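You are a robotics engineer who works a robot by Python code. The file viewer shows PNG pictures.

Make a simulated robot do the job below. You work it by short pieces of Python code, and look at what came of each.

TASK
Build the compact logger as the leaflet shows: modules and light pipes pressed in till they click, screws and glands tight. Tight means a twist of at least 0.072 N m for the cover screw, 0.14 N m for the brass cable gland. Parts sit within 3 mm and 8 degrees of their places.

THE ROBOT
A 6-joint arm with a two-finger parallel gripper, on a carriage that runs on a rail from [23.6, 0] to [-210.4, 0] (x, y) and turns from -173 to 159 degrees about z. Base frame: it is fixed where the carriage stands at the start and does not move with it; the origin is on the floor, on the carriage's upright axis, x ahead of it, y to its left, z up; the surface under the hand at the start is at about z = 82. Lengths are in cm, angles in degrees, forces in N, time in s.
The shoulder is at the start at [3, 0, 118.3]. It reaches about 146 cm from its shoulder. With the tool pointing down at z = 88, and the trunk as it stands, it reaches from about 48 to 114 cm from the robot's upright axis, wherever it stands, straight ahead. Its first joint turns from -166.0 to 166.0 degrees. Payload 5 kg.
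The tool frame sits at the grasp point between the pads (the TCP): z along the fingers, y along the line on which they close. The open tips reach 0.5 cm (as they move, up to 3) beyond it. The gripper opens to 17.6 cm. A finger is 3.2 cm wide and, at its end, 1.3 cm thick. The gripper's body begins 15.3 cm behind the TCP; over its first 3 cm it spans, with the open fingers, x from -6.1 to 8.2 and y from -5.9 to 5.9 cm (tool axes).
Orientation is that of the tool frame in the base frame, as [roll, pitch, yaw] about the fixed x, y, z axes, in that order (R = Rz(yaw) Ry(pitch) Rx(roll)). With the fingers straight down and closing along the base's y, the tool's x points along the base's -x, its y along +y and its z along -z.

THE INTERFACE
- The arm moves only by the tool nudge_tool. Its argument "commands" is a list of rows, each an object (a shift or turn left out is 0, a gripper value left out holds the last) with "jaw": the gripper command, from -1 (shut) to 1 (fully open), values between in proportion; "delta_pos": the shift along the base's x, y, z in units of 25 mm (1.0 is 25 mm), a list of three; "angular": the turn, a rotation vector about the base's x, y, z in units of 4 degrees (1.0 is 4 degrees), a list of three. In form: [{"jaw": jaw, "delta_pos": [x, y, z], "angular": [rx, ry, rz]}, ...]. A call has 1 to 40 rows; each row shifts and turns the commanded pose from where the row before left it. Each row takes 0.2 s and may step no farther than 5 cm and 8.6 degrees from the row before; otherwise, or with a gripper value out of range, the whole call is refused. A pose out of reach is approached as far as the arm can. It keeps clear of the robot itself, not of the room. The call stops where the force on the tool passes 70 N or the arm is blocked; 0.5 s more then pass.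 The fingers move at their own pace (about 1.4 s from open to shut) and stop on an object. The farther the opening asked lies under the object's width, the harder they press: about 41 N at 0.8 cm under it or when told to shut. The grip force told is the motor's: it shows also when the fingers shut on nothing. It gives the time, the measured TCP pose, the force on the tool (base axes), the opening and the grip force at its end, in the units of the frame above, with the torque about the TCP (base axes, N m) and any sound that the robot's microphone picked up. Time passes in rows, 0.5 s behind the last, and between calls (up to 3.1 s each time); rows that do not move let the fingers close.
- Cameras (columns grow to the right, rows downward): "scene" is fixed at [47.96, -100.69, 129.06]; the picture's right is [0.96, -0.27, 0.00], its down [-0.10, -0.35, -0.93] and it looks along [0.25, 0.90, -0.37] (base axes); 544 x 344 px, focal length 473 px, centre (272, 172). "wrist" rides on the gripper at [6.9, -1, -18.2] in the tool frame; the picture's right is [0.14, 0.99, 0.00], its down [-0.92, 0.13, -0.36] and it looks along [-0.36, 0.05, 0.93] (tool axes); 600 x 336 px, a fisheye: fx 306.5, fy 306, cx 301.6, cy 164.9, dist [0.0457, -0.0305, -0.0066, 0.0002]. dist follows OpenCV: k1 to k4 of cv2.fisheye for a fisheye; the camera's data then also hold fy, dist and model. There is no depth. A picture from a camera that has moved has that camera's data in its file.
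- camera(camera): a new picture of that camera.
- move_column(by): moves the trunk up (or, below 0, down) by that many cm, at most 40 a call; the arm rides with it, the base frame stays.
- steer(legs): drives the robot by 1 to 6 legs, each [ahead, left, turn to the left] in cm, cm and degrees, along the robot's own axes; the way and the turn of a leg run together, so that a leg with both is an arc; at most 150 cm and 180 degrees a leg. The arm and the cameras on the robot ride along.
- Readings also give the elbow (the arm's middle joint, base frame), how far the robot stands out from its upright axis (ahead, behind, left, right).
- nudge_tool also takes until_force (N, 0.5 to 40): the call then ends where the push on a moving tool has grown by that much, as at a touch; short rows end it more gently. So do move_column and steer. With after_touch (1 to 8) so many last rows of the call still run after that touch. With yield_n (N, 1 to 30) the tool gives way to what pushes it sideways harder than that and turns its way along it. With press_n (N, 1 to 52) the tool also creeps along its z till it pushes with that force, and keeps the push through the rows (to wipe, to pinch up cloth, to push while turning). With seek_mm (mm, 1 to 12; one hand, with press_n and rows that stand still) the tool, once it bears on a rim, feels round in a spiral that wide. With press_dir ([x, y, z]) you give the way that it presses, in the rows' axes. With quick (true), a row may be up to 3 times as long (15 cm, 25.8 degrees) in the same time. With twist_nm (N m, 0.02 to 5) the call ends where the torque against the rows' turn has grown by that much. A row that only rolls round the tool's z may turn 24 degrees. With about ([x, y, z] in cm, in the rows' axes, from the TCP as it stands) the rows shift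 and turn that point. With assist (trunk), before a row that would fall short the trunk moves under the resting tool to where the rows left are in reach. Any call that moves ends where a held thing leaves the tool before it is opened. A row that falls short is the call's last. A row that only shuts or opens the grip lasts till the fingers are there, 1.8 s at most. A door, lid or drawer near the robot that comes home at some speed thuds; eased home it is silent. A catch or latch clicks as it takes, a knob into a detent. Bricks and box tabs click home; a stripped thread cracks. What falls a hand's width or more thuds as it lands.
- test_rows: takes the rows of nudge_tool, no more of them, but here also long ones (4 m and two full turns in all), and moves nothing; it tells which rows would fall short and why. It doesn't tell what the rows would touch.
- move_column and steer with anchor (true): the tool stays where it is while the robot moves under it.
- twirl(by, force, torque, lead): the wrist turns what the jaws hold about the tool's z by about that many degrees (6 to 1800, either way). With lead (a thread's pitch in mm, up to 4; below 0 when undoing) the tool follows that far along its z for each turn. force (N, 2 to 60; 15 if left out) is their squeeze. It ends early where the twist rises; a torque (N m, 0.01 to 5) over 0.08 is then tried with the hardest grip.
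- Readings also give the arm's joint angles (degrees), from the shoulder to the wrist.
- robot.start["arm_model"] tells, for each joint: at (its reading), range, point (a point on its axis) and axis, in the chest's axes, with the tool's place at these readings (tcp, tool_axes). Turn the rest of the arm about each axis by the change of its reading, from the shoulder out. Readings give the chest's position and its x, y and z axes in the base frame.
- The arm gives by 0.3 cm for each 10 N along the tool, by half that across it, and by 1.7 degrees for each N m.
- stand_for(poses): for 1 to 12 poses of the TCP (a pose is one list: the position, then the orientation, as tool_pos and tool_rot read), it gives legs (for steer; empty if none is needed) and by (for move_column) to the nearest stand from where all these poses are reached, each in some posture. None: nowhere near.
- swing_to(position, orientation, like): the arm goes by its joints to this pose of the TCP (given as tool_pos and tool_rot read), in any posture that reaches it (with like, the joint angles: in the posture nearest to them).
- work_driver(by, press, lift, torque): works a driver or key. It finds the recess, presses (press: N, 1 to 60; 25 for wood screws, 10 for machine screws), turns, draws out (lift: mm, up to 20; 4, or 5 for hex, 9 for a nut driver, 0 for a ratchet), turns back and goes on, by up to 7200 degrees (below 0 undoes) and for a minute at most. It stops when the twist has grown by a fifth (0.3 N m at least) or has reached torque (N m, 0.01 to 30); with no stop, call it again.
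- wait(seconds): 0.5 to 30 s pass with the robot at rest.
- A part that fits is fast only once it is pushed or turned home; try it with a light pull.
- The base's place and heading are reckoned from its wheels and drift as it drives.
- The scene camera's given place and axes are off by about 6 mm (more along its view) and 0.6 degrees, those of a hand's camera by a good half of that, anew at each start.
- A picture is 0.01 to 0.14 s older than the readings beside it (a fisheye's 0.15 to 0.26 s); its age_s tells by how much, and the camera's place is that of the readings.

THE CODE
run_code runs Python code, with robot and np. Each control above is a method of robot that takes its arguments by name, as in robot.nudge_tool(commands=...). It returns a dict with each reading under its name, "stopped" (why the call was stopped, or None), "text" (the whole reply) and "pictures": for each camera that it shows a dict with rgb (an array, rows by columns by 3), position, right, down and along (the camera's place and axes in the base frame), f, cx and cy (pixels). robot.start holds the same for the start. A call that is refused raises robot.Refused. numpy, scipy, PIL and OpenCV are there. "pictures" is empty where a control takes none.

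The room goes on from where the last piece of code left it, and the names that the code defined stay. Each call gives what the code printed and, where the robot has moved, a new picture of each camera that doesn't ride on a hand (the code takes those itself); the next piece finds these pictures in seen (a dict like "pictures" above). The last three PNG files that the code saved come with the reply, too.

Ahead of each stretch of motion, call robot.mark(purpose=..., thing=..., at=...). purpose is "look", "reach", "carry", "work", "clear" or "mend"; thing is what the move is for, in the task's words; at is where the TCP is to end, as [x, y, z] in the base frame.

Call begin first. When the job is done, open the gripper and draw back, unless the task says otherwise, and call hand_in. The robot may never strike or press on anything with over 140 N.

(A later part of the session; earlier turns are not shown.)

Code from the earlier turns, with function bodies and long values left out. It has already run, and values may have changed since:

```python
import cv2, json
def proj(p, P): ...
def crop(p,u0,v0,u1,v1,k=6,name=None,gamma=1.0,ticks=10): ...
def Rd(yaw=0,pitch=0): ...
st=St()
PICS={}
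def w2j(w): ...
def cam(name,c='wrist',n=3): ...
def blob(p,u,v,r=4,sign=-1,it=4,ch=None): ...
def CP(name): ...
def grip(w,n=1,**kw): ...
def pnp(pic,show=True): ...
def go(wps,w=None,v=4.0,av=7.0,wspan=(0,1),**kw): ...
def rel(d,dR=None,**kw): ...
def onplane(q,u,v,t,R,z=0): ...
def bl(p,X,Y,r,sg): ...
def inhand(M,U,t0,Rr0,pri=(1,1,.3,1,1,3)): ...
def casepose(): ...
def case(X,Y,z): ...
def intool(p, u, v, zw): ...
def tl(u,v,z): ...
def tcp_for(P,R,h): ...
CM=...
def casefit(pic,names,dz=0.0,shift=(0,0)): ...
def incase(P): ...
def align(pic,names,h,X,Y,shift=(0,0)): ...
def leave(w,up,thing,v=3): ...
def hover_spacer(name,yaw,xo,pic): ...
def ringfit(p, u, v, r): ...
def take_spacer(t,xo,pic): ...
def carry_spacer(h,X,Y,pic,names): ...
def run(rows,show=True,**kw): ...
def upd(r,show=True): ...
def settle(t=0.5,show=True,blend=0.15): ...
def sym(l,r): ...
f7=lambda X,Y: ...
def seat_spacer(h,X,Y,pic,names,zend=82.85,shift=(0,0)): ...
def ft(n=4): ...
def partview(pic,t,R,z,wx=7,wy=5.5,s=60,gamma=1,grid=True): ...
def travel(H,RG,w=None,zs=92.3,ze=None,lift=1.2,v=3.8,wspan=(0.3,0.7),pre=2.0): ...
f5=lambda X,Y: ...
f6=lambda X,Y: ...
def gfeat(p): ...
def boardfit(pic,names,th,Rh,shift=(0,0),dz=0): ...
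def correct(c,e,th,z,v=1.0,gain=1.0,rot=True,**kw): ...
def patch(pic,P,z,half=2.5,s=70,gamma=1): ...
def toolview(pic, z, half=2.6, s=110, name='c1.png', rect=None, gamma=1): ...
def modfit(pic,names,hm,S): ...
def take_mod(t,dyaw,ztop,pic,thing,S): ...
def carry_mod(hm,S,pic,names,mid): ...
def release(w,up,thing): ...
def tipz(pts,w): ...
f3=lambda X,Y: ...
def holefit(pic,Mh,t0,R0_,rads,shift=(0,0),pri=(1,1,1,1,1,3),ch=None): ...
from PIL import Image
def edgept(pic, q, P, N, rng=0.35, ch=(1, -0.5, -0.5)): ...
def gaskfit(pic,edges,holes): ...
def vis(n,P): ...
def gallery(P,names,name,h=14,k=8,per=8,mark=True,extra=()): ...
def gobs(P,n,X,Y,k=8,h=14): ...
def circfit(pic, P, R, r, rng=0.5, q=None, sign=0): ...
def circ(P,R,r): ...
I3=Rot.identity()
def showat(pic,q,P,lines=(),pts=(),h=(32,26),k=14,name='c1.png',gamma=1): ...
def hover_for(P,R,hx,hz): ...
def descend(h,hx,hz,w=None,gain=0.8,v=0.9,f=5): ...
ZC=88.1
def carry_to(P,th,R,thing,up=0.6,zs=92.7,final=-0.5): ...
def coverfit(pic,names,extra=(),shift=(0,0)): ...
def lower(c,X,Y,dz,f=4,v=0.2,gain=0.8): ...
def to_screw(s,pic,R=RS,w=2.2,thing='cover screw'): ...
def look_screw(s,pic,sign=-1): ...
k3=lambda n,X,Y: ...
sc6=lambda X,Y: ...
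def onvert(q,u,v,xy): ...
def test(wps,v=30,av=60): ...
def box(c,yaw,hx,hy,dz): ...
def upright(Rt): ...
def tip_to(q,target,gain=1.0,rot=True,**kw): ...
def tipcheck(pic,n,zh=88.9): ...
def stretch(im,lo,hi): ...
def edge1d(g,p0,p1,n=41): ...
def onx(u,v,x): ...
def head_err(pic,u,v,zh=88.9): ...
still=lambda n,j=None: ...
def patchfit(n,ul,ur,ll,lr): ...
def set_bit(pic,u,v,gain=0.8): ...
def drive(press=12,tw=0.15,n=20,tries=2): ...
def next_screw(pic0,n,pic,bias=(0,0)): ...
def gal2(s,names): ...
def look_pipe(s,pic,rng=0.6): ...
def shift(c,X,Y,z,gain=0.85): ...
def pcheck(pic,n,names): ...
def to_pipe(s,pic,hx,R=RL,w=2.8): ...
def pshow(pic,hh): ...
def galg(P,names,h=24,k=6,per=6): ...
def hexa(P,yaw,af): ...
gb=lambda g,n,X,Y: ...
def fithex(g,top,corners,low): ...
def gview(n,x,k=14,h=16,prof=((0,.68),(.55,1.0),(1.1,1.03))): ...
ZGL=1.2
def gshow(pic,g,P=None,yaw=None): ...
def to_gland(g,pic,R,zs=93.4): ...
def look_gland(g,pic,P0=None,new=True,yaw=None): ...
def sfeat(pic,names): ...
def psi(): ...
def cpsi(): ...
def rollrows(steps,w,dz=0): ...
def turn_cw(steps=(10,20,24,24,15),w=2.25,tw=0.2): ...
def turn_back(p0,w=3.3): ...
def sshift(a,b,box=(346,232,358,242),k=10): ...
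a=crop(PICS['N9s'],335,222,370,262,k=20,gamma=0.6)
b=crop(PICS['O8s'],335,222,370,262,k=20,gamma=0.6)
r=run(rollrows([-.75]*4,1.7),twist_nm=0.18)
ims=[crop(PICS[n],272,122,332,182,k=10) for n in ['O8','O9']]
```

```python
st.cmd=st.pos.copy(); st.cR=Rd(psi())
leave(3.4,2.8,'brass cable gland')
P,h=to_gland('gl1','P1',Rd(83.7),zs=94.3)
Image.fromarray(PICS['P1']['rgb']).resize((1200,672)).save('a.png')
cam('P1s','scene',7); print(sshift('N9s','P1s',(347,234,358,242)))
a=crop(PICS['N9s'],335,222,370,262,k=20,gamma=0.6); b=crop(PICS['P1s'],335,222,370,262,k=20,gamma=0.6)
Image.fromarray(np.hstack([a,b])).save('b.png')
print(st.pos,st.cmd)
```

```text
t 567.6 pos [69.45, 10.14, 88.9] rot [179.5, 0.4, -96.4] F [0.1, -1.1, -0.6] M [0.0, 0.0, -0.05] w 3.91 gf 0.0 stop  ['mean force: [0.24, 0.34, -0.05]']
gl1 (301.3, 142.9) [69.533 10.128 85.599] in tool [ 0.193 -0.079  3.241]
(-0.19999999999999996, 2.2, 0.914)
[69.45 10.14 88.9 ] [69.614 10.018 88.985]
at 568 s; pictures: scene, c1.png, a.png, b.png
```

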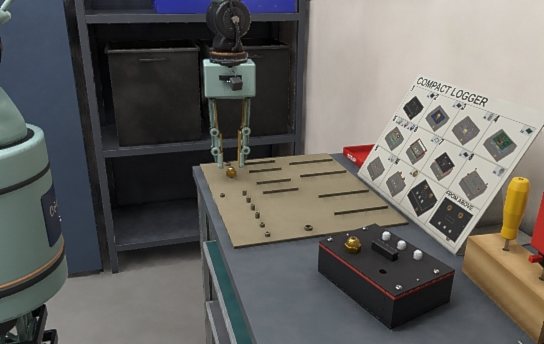

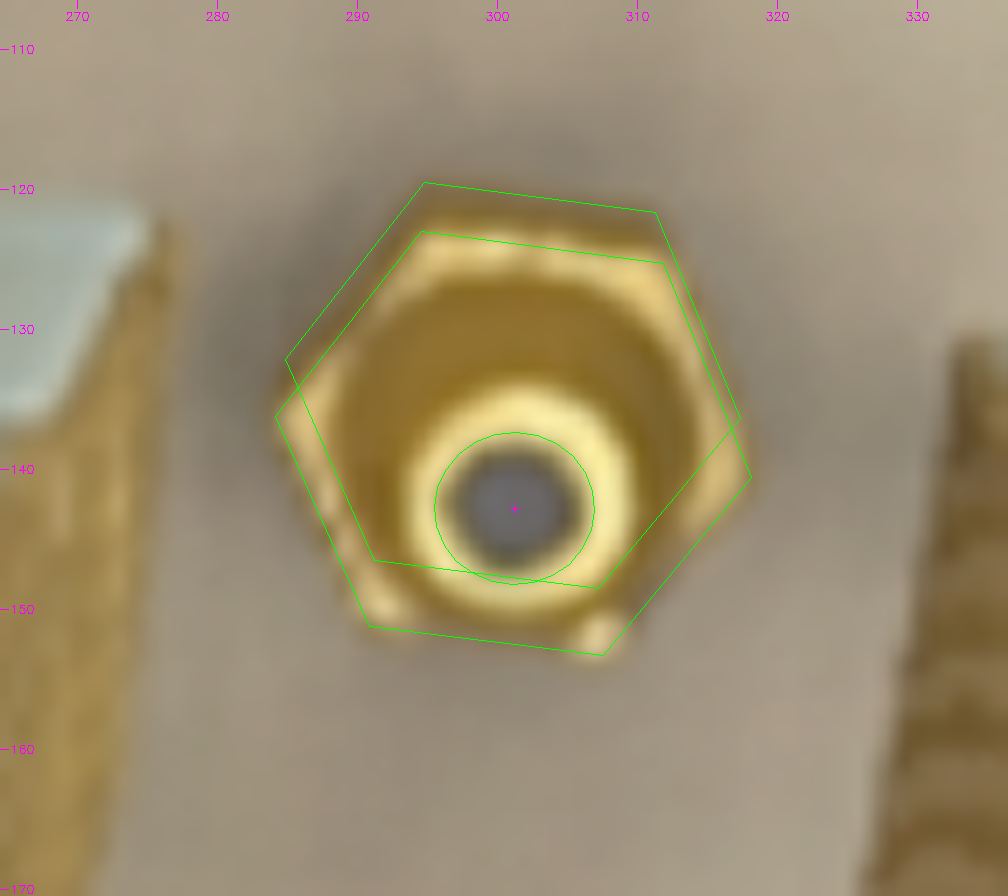

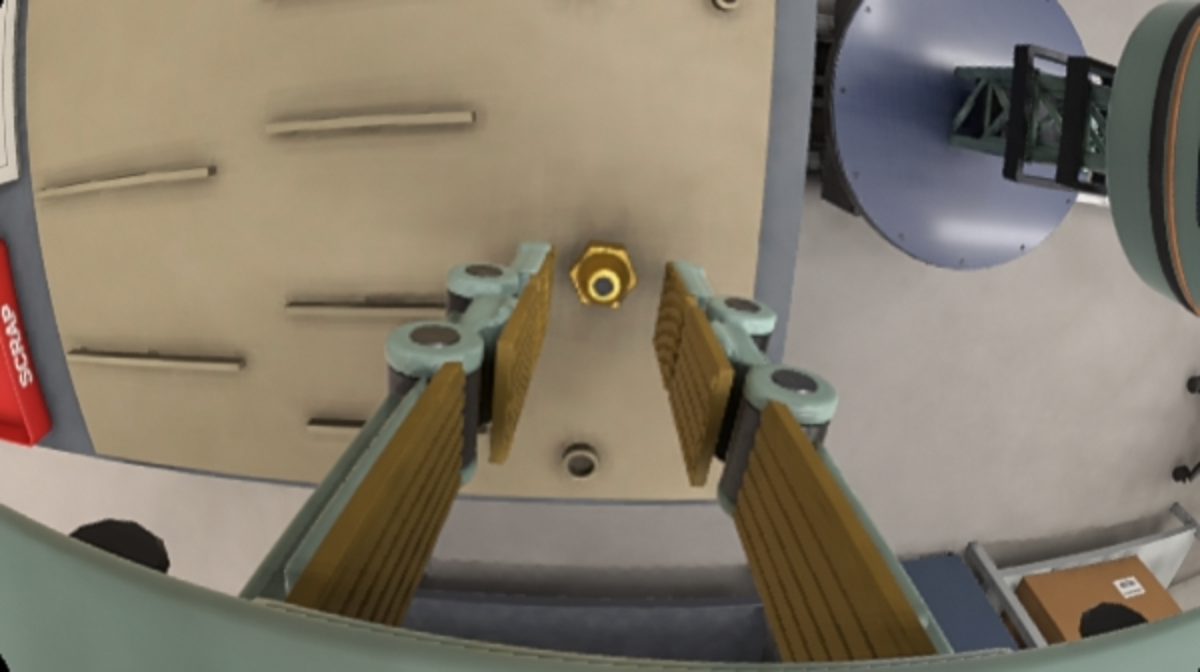

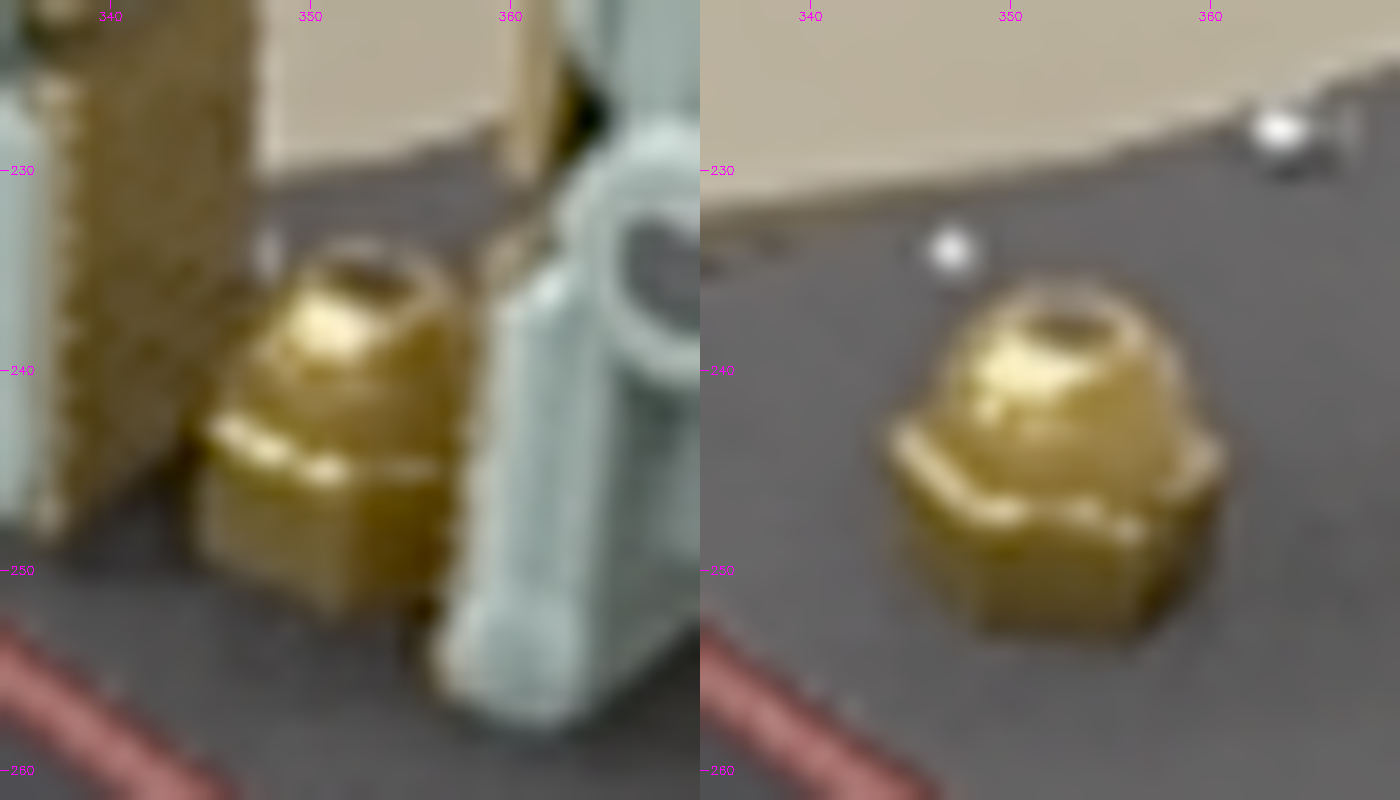

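```python
print([k for k,p in PICS.items() if p['rgb'].shape[1]==544][-25:])
q=CP('P1s')
def ov(name,zb,yaw,k=22,box=(338,228,368,262)):
    im=crop(PICS[name],*box,k=k,gamma=0.6).copy()
    c=case(3.6,3.6,zb)
    for H in (hexa(c,yaw,2.3),hexa(c+[0,0,1.16],yaw,2.3),circ(c+[0,0,2.28],I3,.42),circ(case(3.6,3.6,ZC),I3,.65)):
        uv=(proj(q,np.array(H))+OFF-[box[0],box[1]]+.5)*k
        cv2.polylines(im,[uv.round().astype(np.int32)],True,(0,255,0),1)
    return im
ks=[k for k,p in PICS.items() if p['rgb'].shape[1]==544]
for k in ks[-16:]:
    u,v=proj(q,case(3.6,3.6,ZC)); u2,v2=proj(q,case(-3.6,3.6,ZC))
    try: print(k,np.round(np.array(blob(PICS[k],u,v,5,-1))-[u,v],2),np.round(np.array(blob(PICS[k],u2,v2,5,-1))-[u2,v2],2),PICS[k]['tcp'])
    except Exception as e: print(k,e)
```

```text
['R6s', 'R7s', 'R8s', 'R9s', 'R10s', 'R12s', 'T1s', 'T2s', 'T3s', 'T4s', 'T5s', 'T6s', 'T7s', 'T8s', 'T9s', 'T12s', 'N5s', 'N7s', 'N9s', 'O1s', 'O3s', 'O5s', 'O6s', 'O8s', 'P1s']
T4s [ 0.09 -0.44] [-0.16 -0.6 ] [ 85.49 -33.43 105.63]
T5s [ 0.11 -0.44] [-0.16 -0.6 ] [ 85.44 -33.56 104.84]
T6s [ 0.05 -0.4 ] [-0.15 -0.62] [ 85.57 -33.61 106.08]
T7s [ 0.08 -0.41] [-0.15 -0.61] [ 81.97 -51.45 105.48]
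T8s [ 0.08 -0.39] [-0.14 -0.61] [ 81.89 -51.24 104.74]
T9s [ 0.1 -0.4] [-0.15 -0.62] [ 82.05 -51.31 106.06]
T12s [ 0.1  -0.41] [-0.15 -0.62] [103.34 -55.74  98.54]
N5s [1.57 0.64] [-0.35 -0.6 ] [ 80.26 -39.7   92.14]
N7s [ 2.49 -0.05] [-0.4  -0.55] [ 80.07 -39.67  93.41]
N9s [1.84 1.26] [-0.4 -0.6] [ 79.96 -39.87  91.59]
O1s [0.82 6.84] [-0.38 -0.61] [ 80.02 -39.79  91.53]
O3s [2.37 0.76] [-0.36 -0.63] [ 80.15 -39.83  91.58]
O5s [2.42 0.84] [-0.37 -0.62] [ 80.11 -39.91  91.54]
O6s [-7.53 -1.56] [-0.37 -0.59] [ 80.24 -39.93  91.38]
O8s [-7.89 -2.16] [-0.34 -0.61] [ 80.22 -39.94  91.38]
P1s [1.88 1.04] [-0.35 -0.56] [69.45 10.14 88.9 ]
at 568 s; pictures: none, as the robot has not moved
```

```python
OFF=np.array([0.09-0.2,-0.41])
yaw=psi0=97.1
Image.fromarray(np.hstack([ov('T12s',ZC,yaw,k=18),ov('P1s',ZC,yaw,k=18),ov('P1s',ZC+0.3,yaw,k=18)])).save('a.png')
```

```text
at 568 s; pictures: a.png
```

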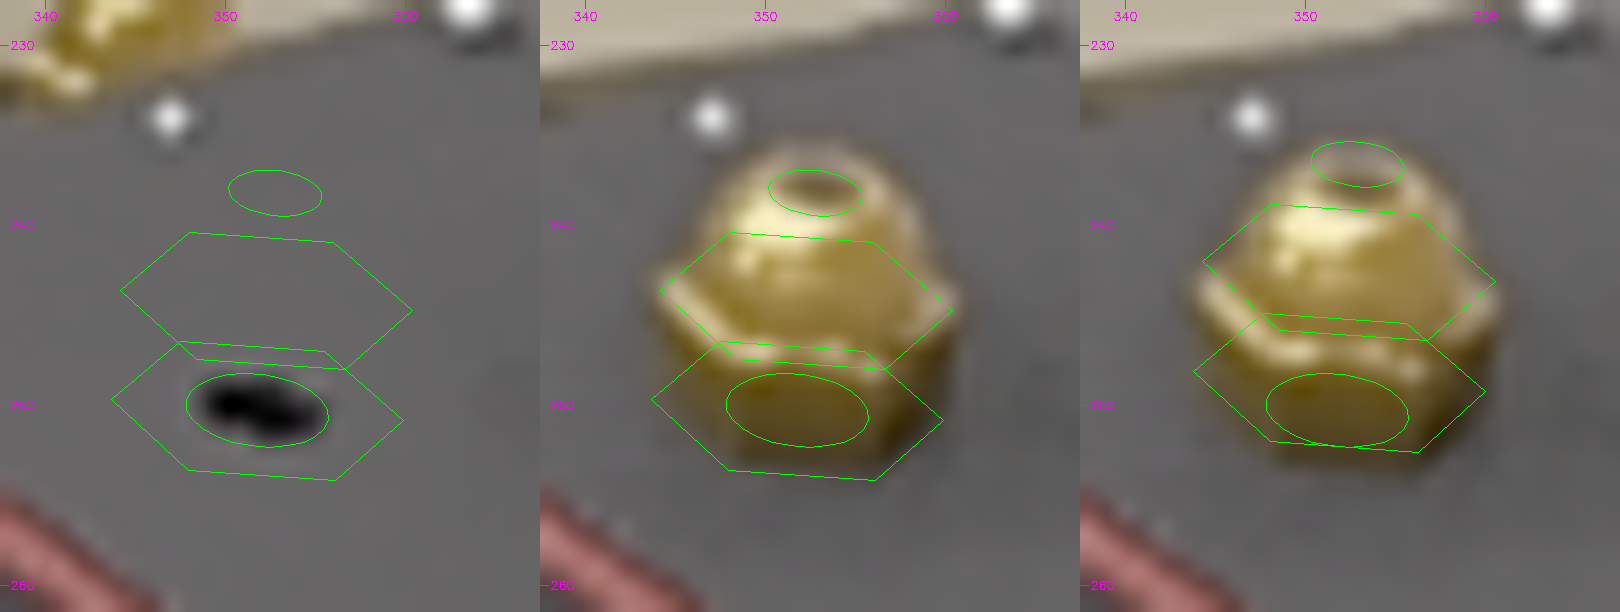

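```python
descend(h,0,ZGL,w=3.4,gain=.75)
P,h=look_gland('gl1','P2')
print(st.pos,st.cmd)
```

```text
t 570.1 pos [69.56, 9.96, 86.79] rot [179.4, 0.4, -96.4] F [0.1, -0.6, -0.2] M [-0.01, 0.0, 0.0] w 3.41 gf 0.1 stop  ['mean force: [-0.18, 0.49, 0.1]']
gl1 (301.8, 155.4) [69.703 10.107 85.599] in tool [-0.056 -0.002  1.211]
[69.56  9.96 86.79] [69.642  9.881 86.849]
at 570 s; pictures: scene, c1.png
```

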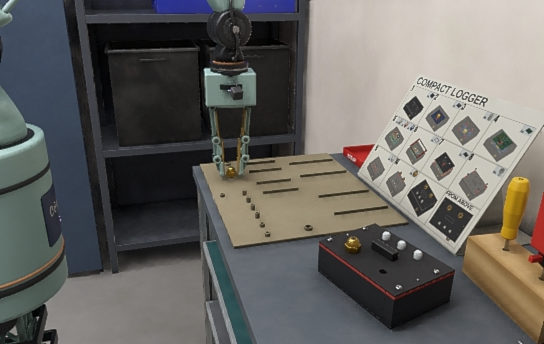

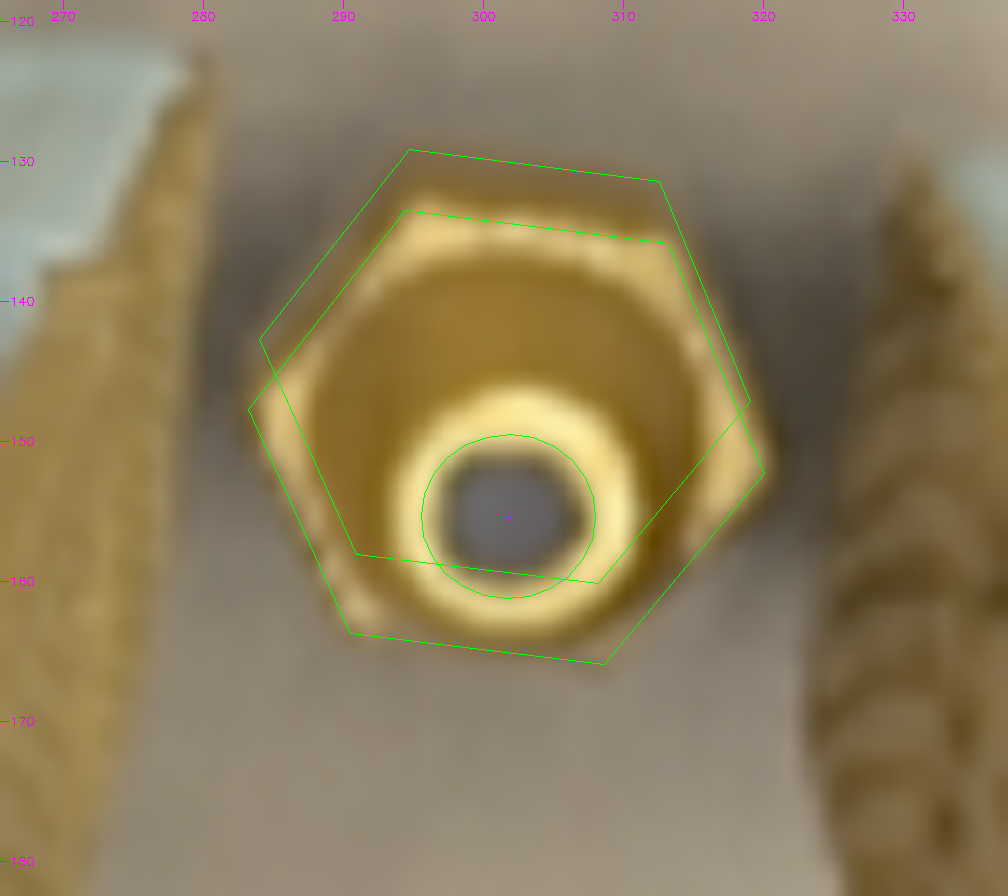

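```python
grip(1.3); settle()
P,h=look_gland('gl1','P3'); th=h+[0,0,3.04]; print(th)
```

```text
t 570.8 pos [69.56, 9.96, 86.79] rot [179.4, 0.4, -96.4] F [-0.9, 0.5, 0.5] M [0.02, 0.0, 0.03] w 2.3 gf 35.8 stop  ['mean force: [0.01, 0.12, 0.35]']
t 571.3 pos [69.56, 9.96, 86.79] rot [179.4, 0.4, -96.4] F [0.2, -0.4, -0.1] M [-0.02, -0.01, 0.01] w 2.3 gf 36.4 stop  ['mean force: [-0.12, -0.08, -0.09]']
gl1 (302.8, 155.5) [69.639 10.111 85.599] in tool [-0.053  0.061  1.211]
[-0.053  0.061  4.251]
at 571 s; pictures: scene, c1.png
```

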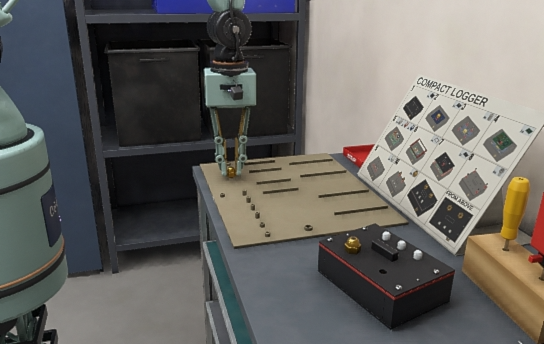

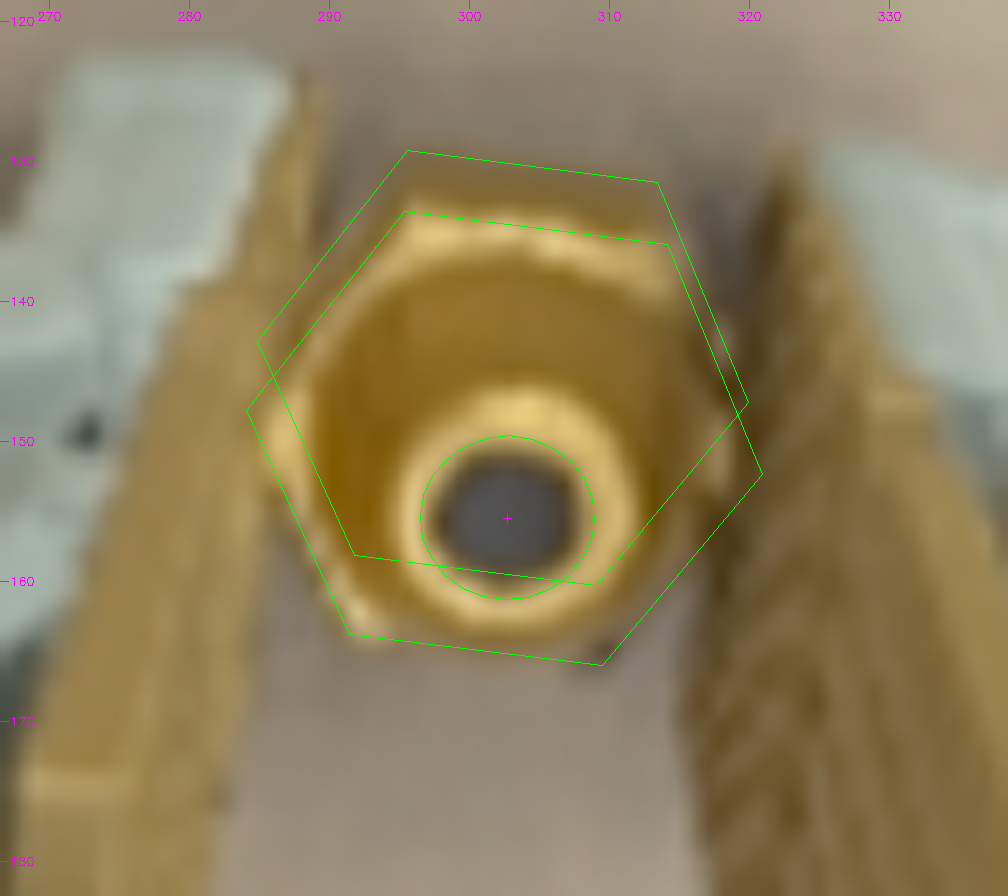

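```python
carry_to(case(-3.6,3.65,ZC),th,Rd(88),'brass cable gland',up=.55,zs=94.8)
cam('P4',n=4); cam('P4s','scene',5)
Image.fromarray(PICS['P4']['rgb']).resize((1200,672)).save('a.png')
crop(PICS['P4s'],335,215,425,295,k=12,gamma=.7,name='b.png')
```

```text
t 577.3 pos [82.07, -46.53, 92.94] rot [179.4, 0.3, -92.2] F [-0.6, 0.3, -0.6] M [0.0, 0.0, -0.01] w 2.3 gf 36.2 stop  ['mean force: [0.21, 0.36, -0.3]']
at 577 s; pictures: scene, a.png, b.png
```

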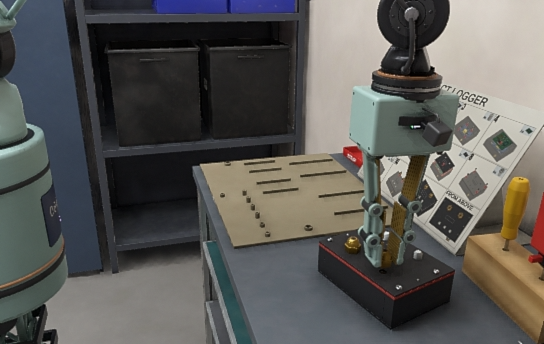

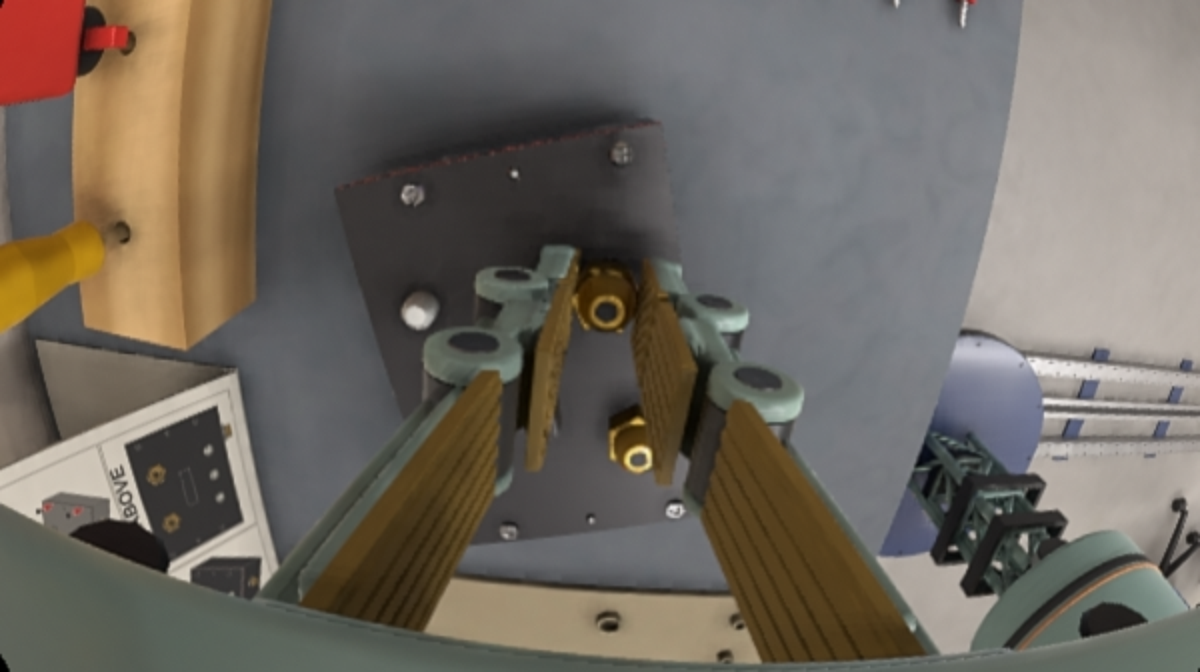

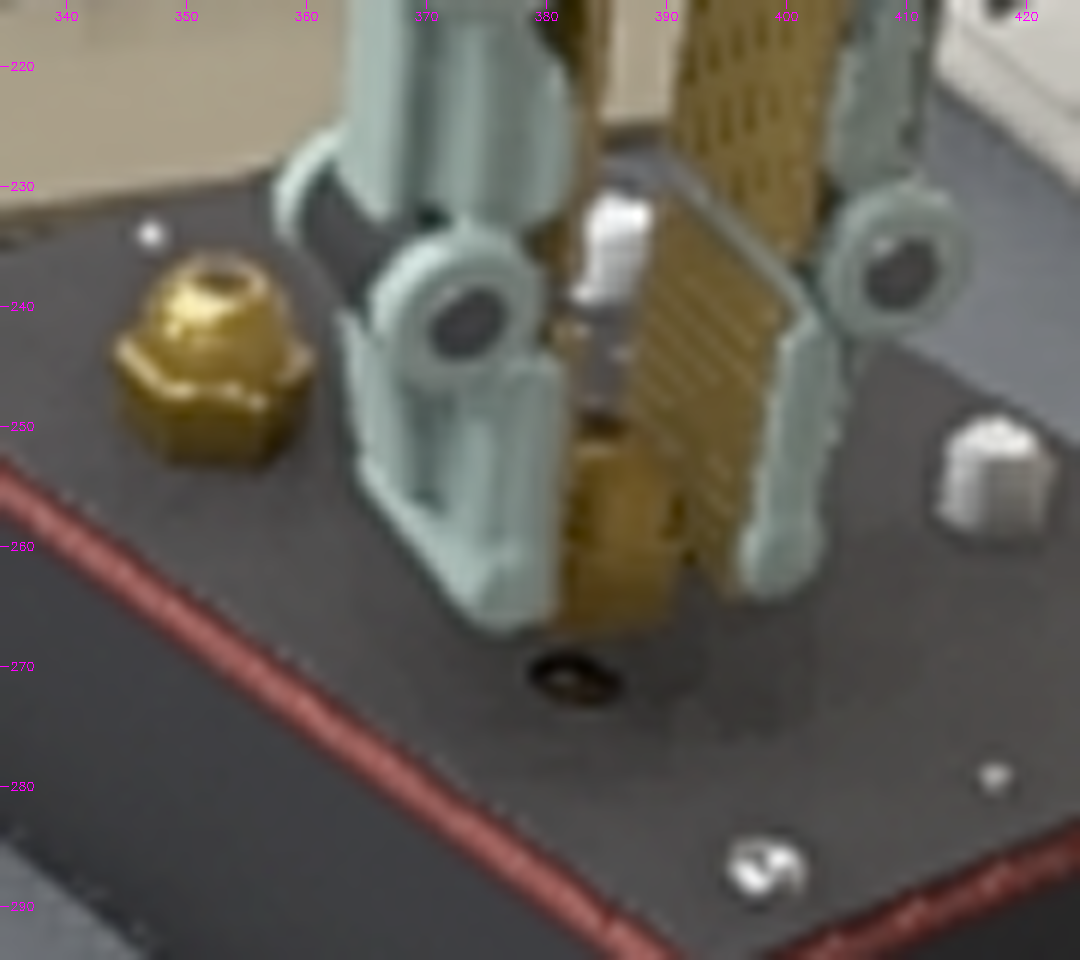

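```python
q=coverfit('P4',['d1','d2'],extra=sfeat('P4',['s1','s2','s3','s4']))
Pt=q['t']+q['Rt'].apply(h)
P,h2=look_gland('gl1','P4',Pt,new=False,yaw=psi()+90)
c=incase(q['t']+q['Rt'].apply(h2+[0,0,3.04])); print('tip in case',c,'top',incase(P))
print(q['Rt'].as_euler('xyz',degrees=True), st.pos, st.cmd)
im=cv2.resize(PICS['P4']['rgb'],None,fx=4,fy=4,interpolation=cv2.INTER_CUBIC)
for n in ['d1','d2','s1','s2','s3','s4']:
    uv=(proj(q,np.array(circ(case(*CM[n]),I3,.43 if n[0]=='s' else .2)))+.5)*4; cv2.polylines(im,[uv.round().astype(np.int32)],True,(0,255,0),1)
Image.fromarray(im[200:1150,600:1500]).save('a.png')
```

```text
P4 dp [ 0.013 -0.066 -0.071 -0.002  0.007  0.316] res {'d1': [-0.2, 0.4], 'd2': [-0.1, -0.2], 's1': [0.3, -0.2], 's2': [0.1, 0.0], 's3': [-0.6, 1.2], 's4': [0.1, -0.3]}
gl1 (302.8, 155.5) [ 82.203 -46.365  91.661] in tool [-0.052  0.06   1.211]
tip in case [-3.3    3.422 88.621] top [-3.332  3.398 91.661]
[179.391   0.447 -91.899] [ 82.07 -46.53  92.94] [ 82.088 -46.714  92.907]
at 577 s; pictures: c1.png, a.png
```

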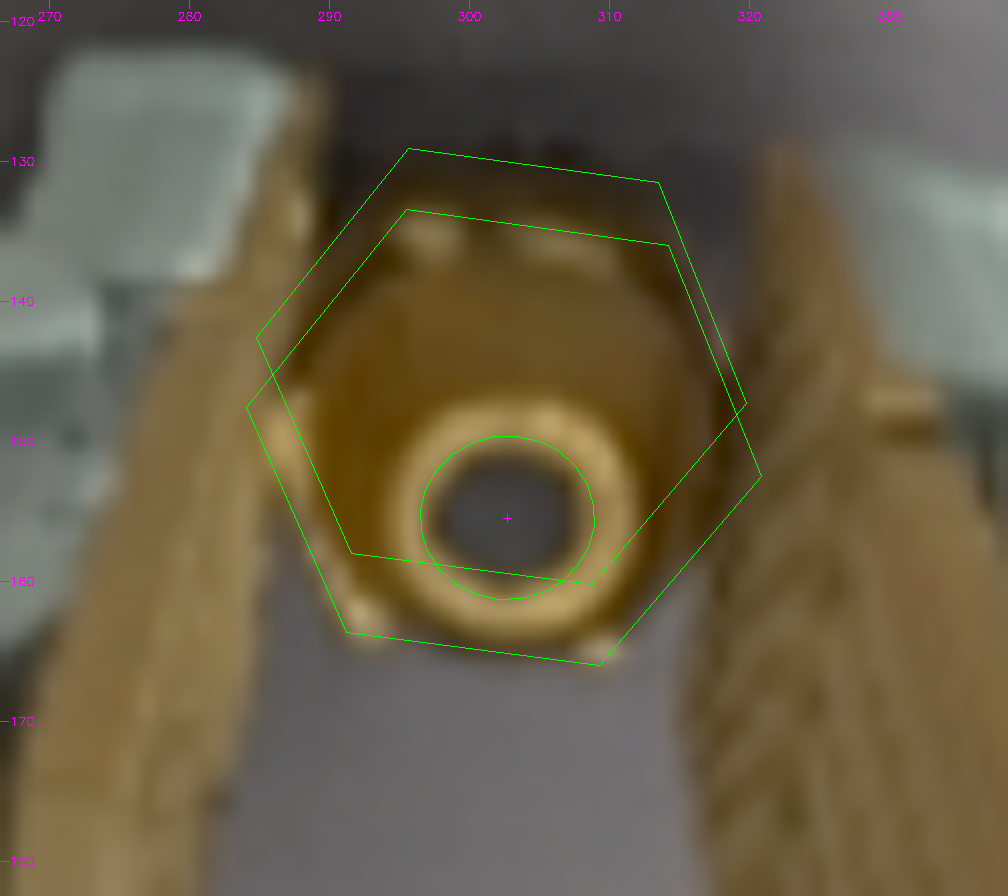

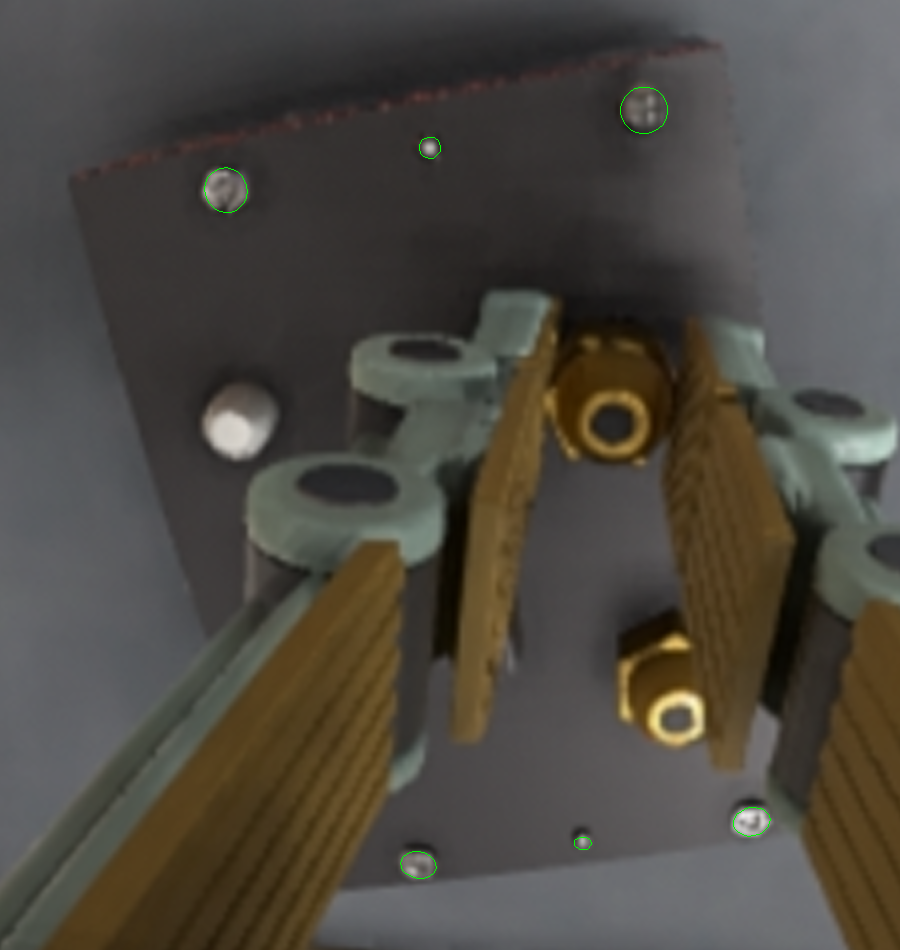

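```python
lower(c,-3.56,3.64,1.3,f=5)
cam('P5',n=4); cam('P5s','scene',5)
q=coverfit('P5',['d1','d2'],extra=sfeat('P5',['s1','s2','s3','s4']))
P,h2=look_gland('gl1','P5',q['t']+q['Rt'].apply(h),new=False,yaw=psi()+90)
c=incase(q['t']+q['Rt'].apply(h2+[0,0,3.04])); print('tip in case',c,st.cmd)
crop(PICS['P5s'],355,235,415,290,k=14,gamma=.7,name='b.png')
```

```text
t 579.2 pos [81.92, -47.02, 92.23] rot [179.3, 0.3, -92.2] F [0.5, 0.3, -0.6] M [-0.03, -0.03, 0.02] w 2.3 gf 36.1 stop stopped in row 7: the force on the tool changed by as much as was aske []
t 579.7 pos [81.93, -47.06, 92.38] rot [179.5, 0.4, -92.2] F [1.4, 1.7, -1.3] M [0.05, -0.06, 0.0] w 2.3 gf 36.4 stop  ['mean force: [0.67, 0.58, -0.28]']
P5 dp [ 0.122  0.05  -0.101 -0.06  -0.018  0.33 ] res {'d1': [-0.0, 0.3], 'd2': [-0.3, -0.3], 's1': [0.2, -0.4], 's2': [0.0, -0.1], 's3': [-0.0, 1.0], 's4': [-0.0, -0.1]}
gl1 (302.6, 156.6) [ 82.101 -46.704  91.037] in tool [-0.128  0.057  1.211]
tip in case [-3.597  3.608 87.998] [ 81.969 -46.976  92.252]
at 580 s; pictures: scene, c1.png, b.png
```

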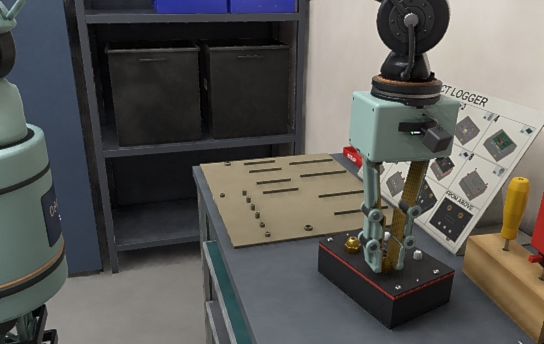

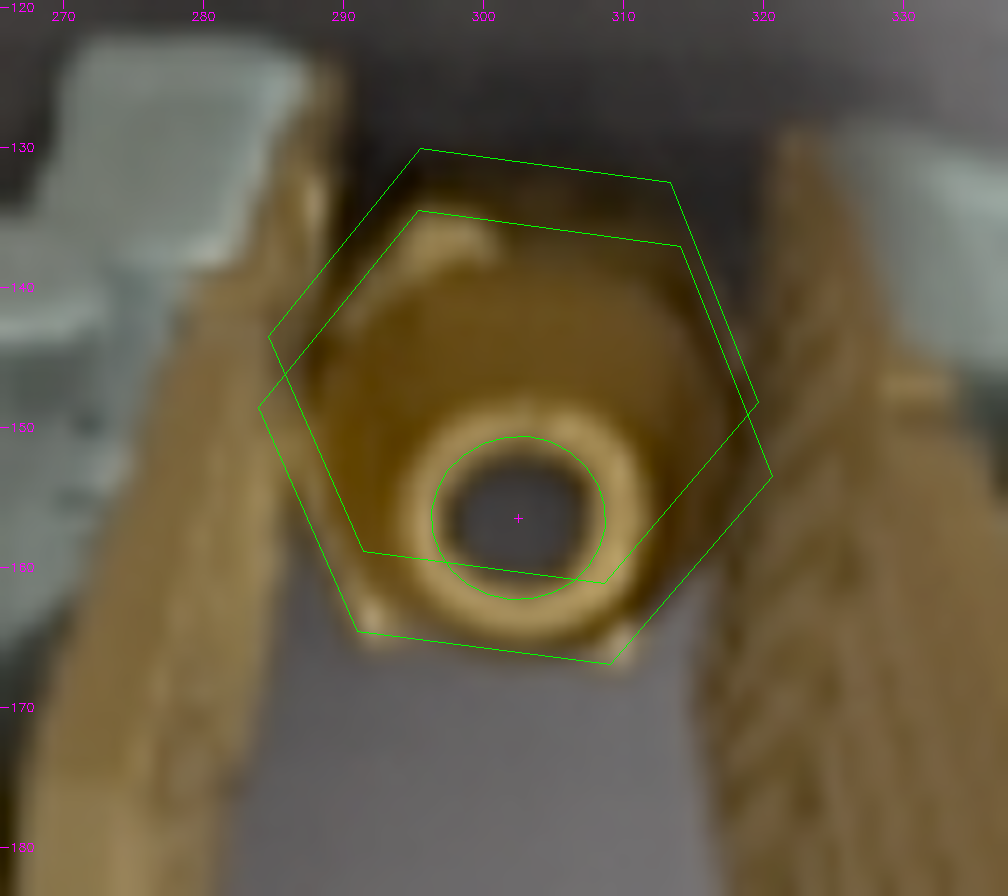

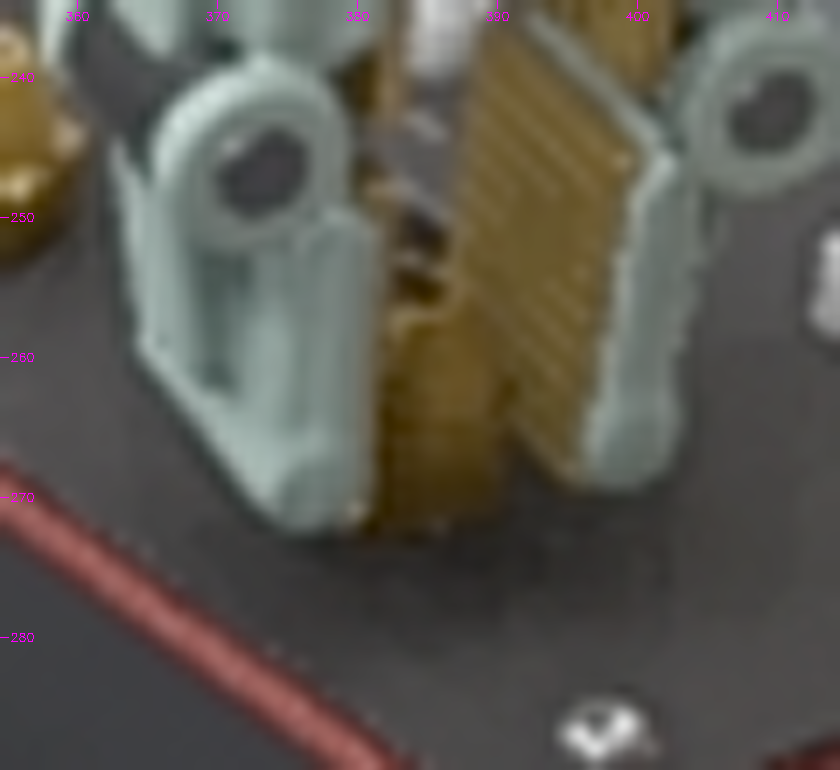

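```python
robot.mark(purpose='work',thing='brass cable gland',at=(st.pos+[0,0,-0.2]).tolist())
r=run(still(2)+rollrows([-4,-8,-12,-12,-12,-12,-12,-12,-8],1.3),press_n=5)
st.cmd=st.pos.copy(); st.cR=Rd(psi()); print(psi())
cam('P6',n=4)
q=coverfit('P6',['d2'],extra=sfeat('P6',['s3'])) if False else CP('P6')
P,h2=look_gland('gl1','P6',q['t']+q['Rt'].apply(h),new=False,yaw=psi()+90)
Image.fromarray(PICS['P6']['rgb']).resize((1200,672)).save('a.png')
```

```text
t 582.4 pos [81.8, -46.82, 92.22] rot [179.4, 0.2, 176.2] F [-3.3, 4.4, 3.2] M [-0.03, 0.02, 0.07] w 2.3 gf 35.6 stop  []
-3.7999999999999545
gl1 (302.4, 156.9) [ 81.907 -46.826  90.941] in tool [-0.151  0.052  1.211]
at 582 s; pictures: scene, c1.png, a.png
```

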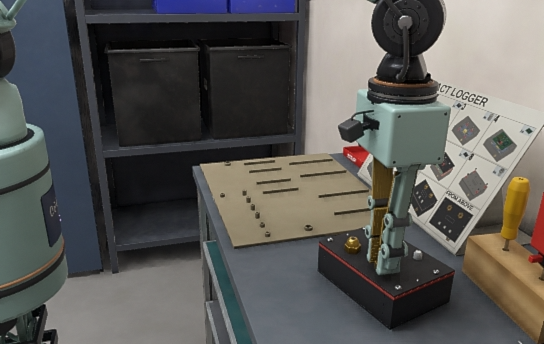

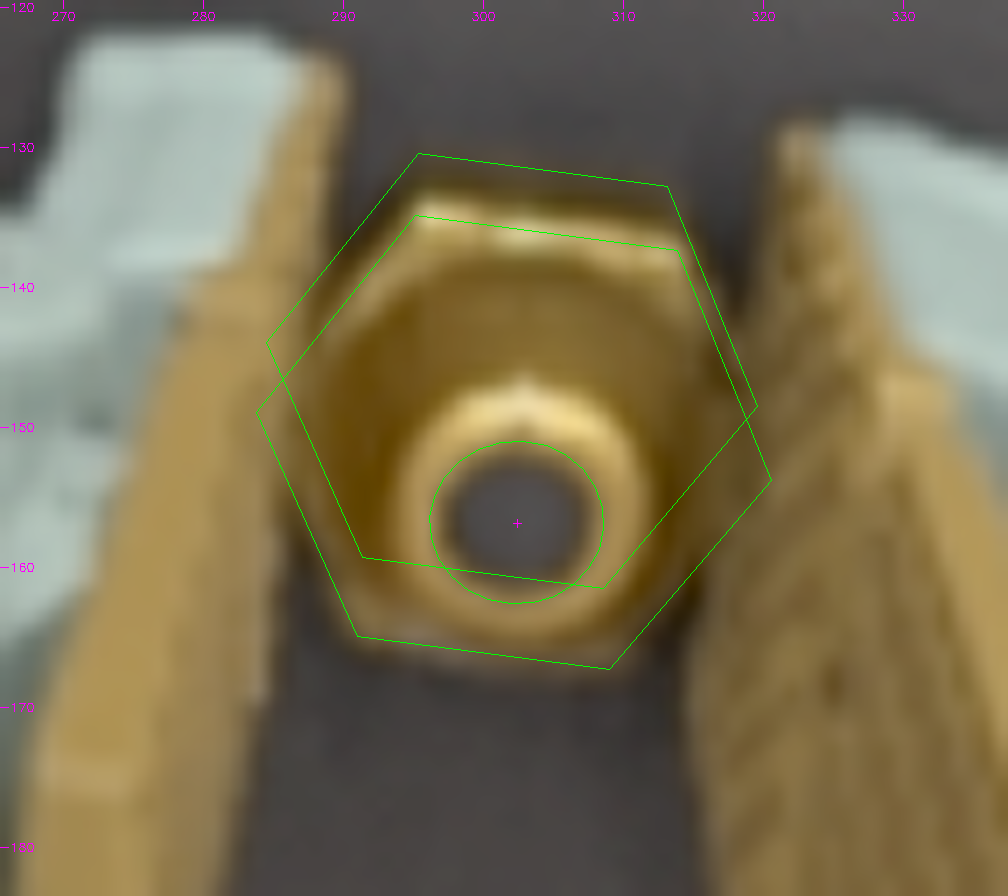

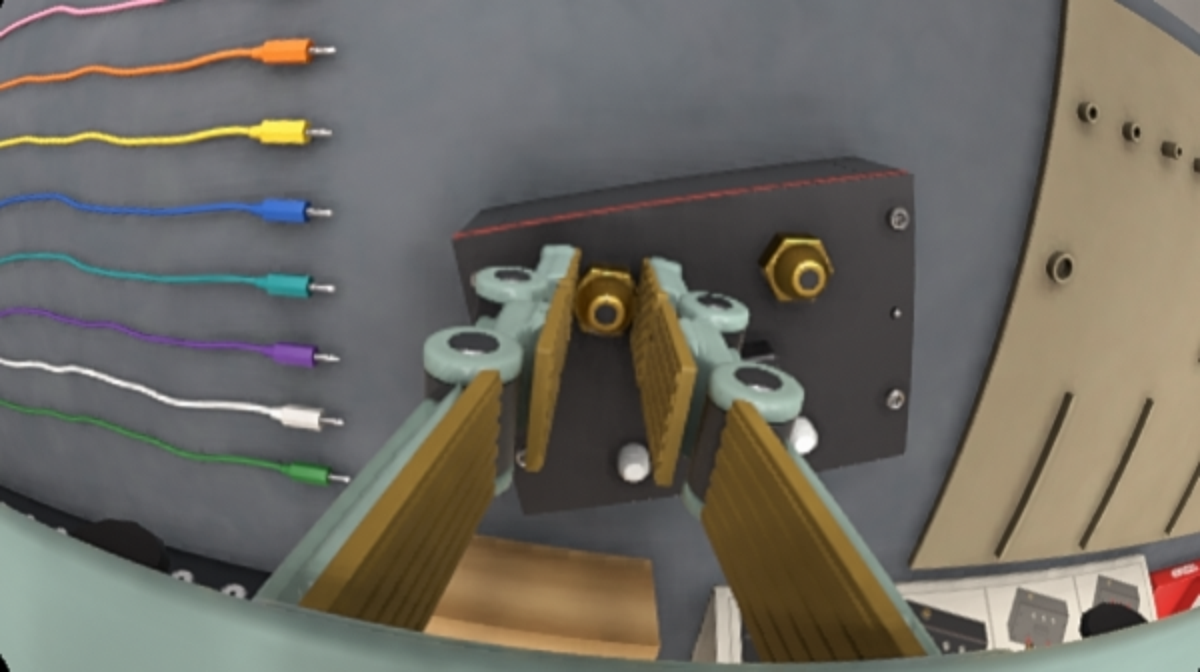

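```python
r=run([dict(jaw=w2j(1.3),delta_pos=[0,0,0.05/2.5],angular=[0,0,0]) for i in range(14)],until_force=6)
print(r['stopped'],st.cmd)
cam('P7',n=3); q=CP('P7')
P,h3=look_gland('gl1','P7',q['t']+q['Rt'].apply(h),new=False,yaw=psi()+90)
```

```text
t 583.3 pos [81.8, -46.82, 92.22] rot [179.3, 0.2, 176.2] F [0.5, 3.3, -0.7] M [0.03, 0.02, 0.04] w 2.3 gf 36.8 stop stopped in row 2: the force on the tool changed by as much as was aske []
stopped in row 2: the force on the tool changed by as much as was asked; the commanded pose now lies on the row's line, as far along as the tool got [ 81.8  -46.82  92.22]
gl1 (302.5, 156.8) [ 81.953 -46.784  90.945] in tool [-0.148  0.056  1.211]
at 583 s; pictures: scene, c1.png
```

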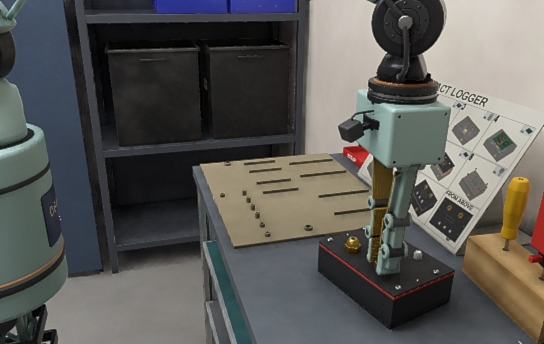

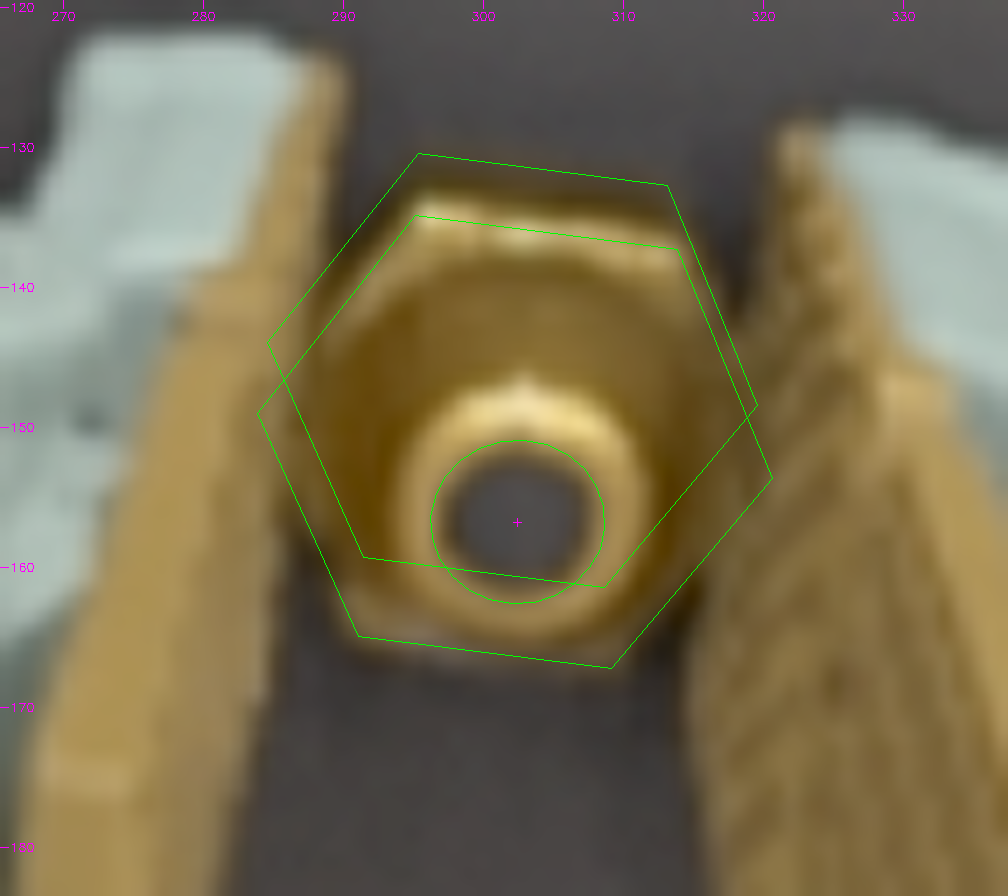

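```python
r=run([dict(jaw=w2j(1.3),delta_pos=[0,0,0.05/2.5],angular=[0,0,0]) for i in range(12)],until_force=4.5)
print(r['stopped'],st.cmd)
cam('P8',n=3); q=CP('P8')
P,h3=look_gland('gl1','P8',q['t']+q['Rt'].apply(h),new=False,yaw=psi()+90)
```

```text
t 584.6 pos [81.8, -46.82, 92.22] rot [179.4, 0.2, 176.2] F [0.4, 0.7, -0.3] M [0.03, 0.01, -0.05] w 2.3 gf 35.6 stop stopped in row 4: the force on the tool changed by as much as was aske []
stopped in row 4: the force on the tool changed by as much as was asked; the commanded pose now lies on the row's line, as far along as the tool got [ 81.8  -46.82  92.22]
gl1 (302.5, 156.8) [ 81.958 -46.789  90.943] in tool [-0.149  0.054  1.211]
at 585 s; pictures: scene, c1.png
```

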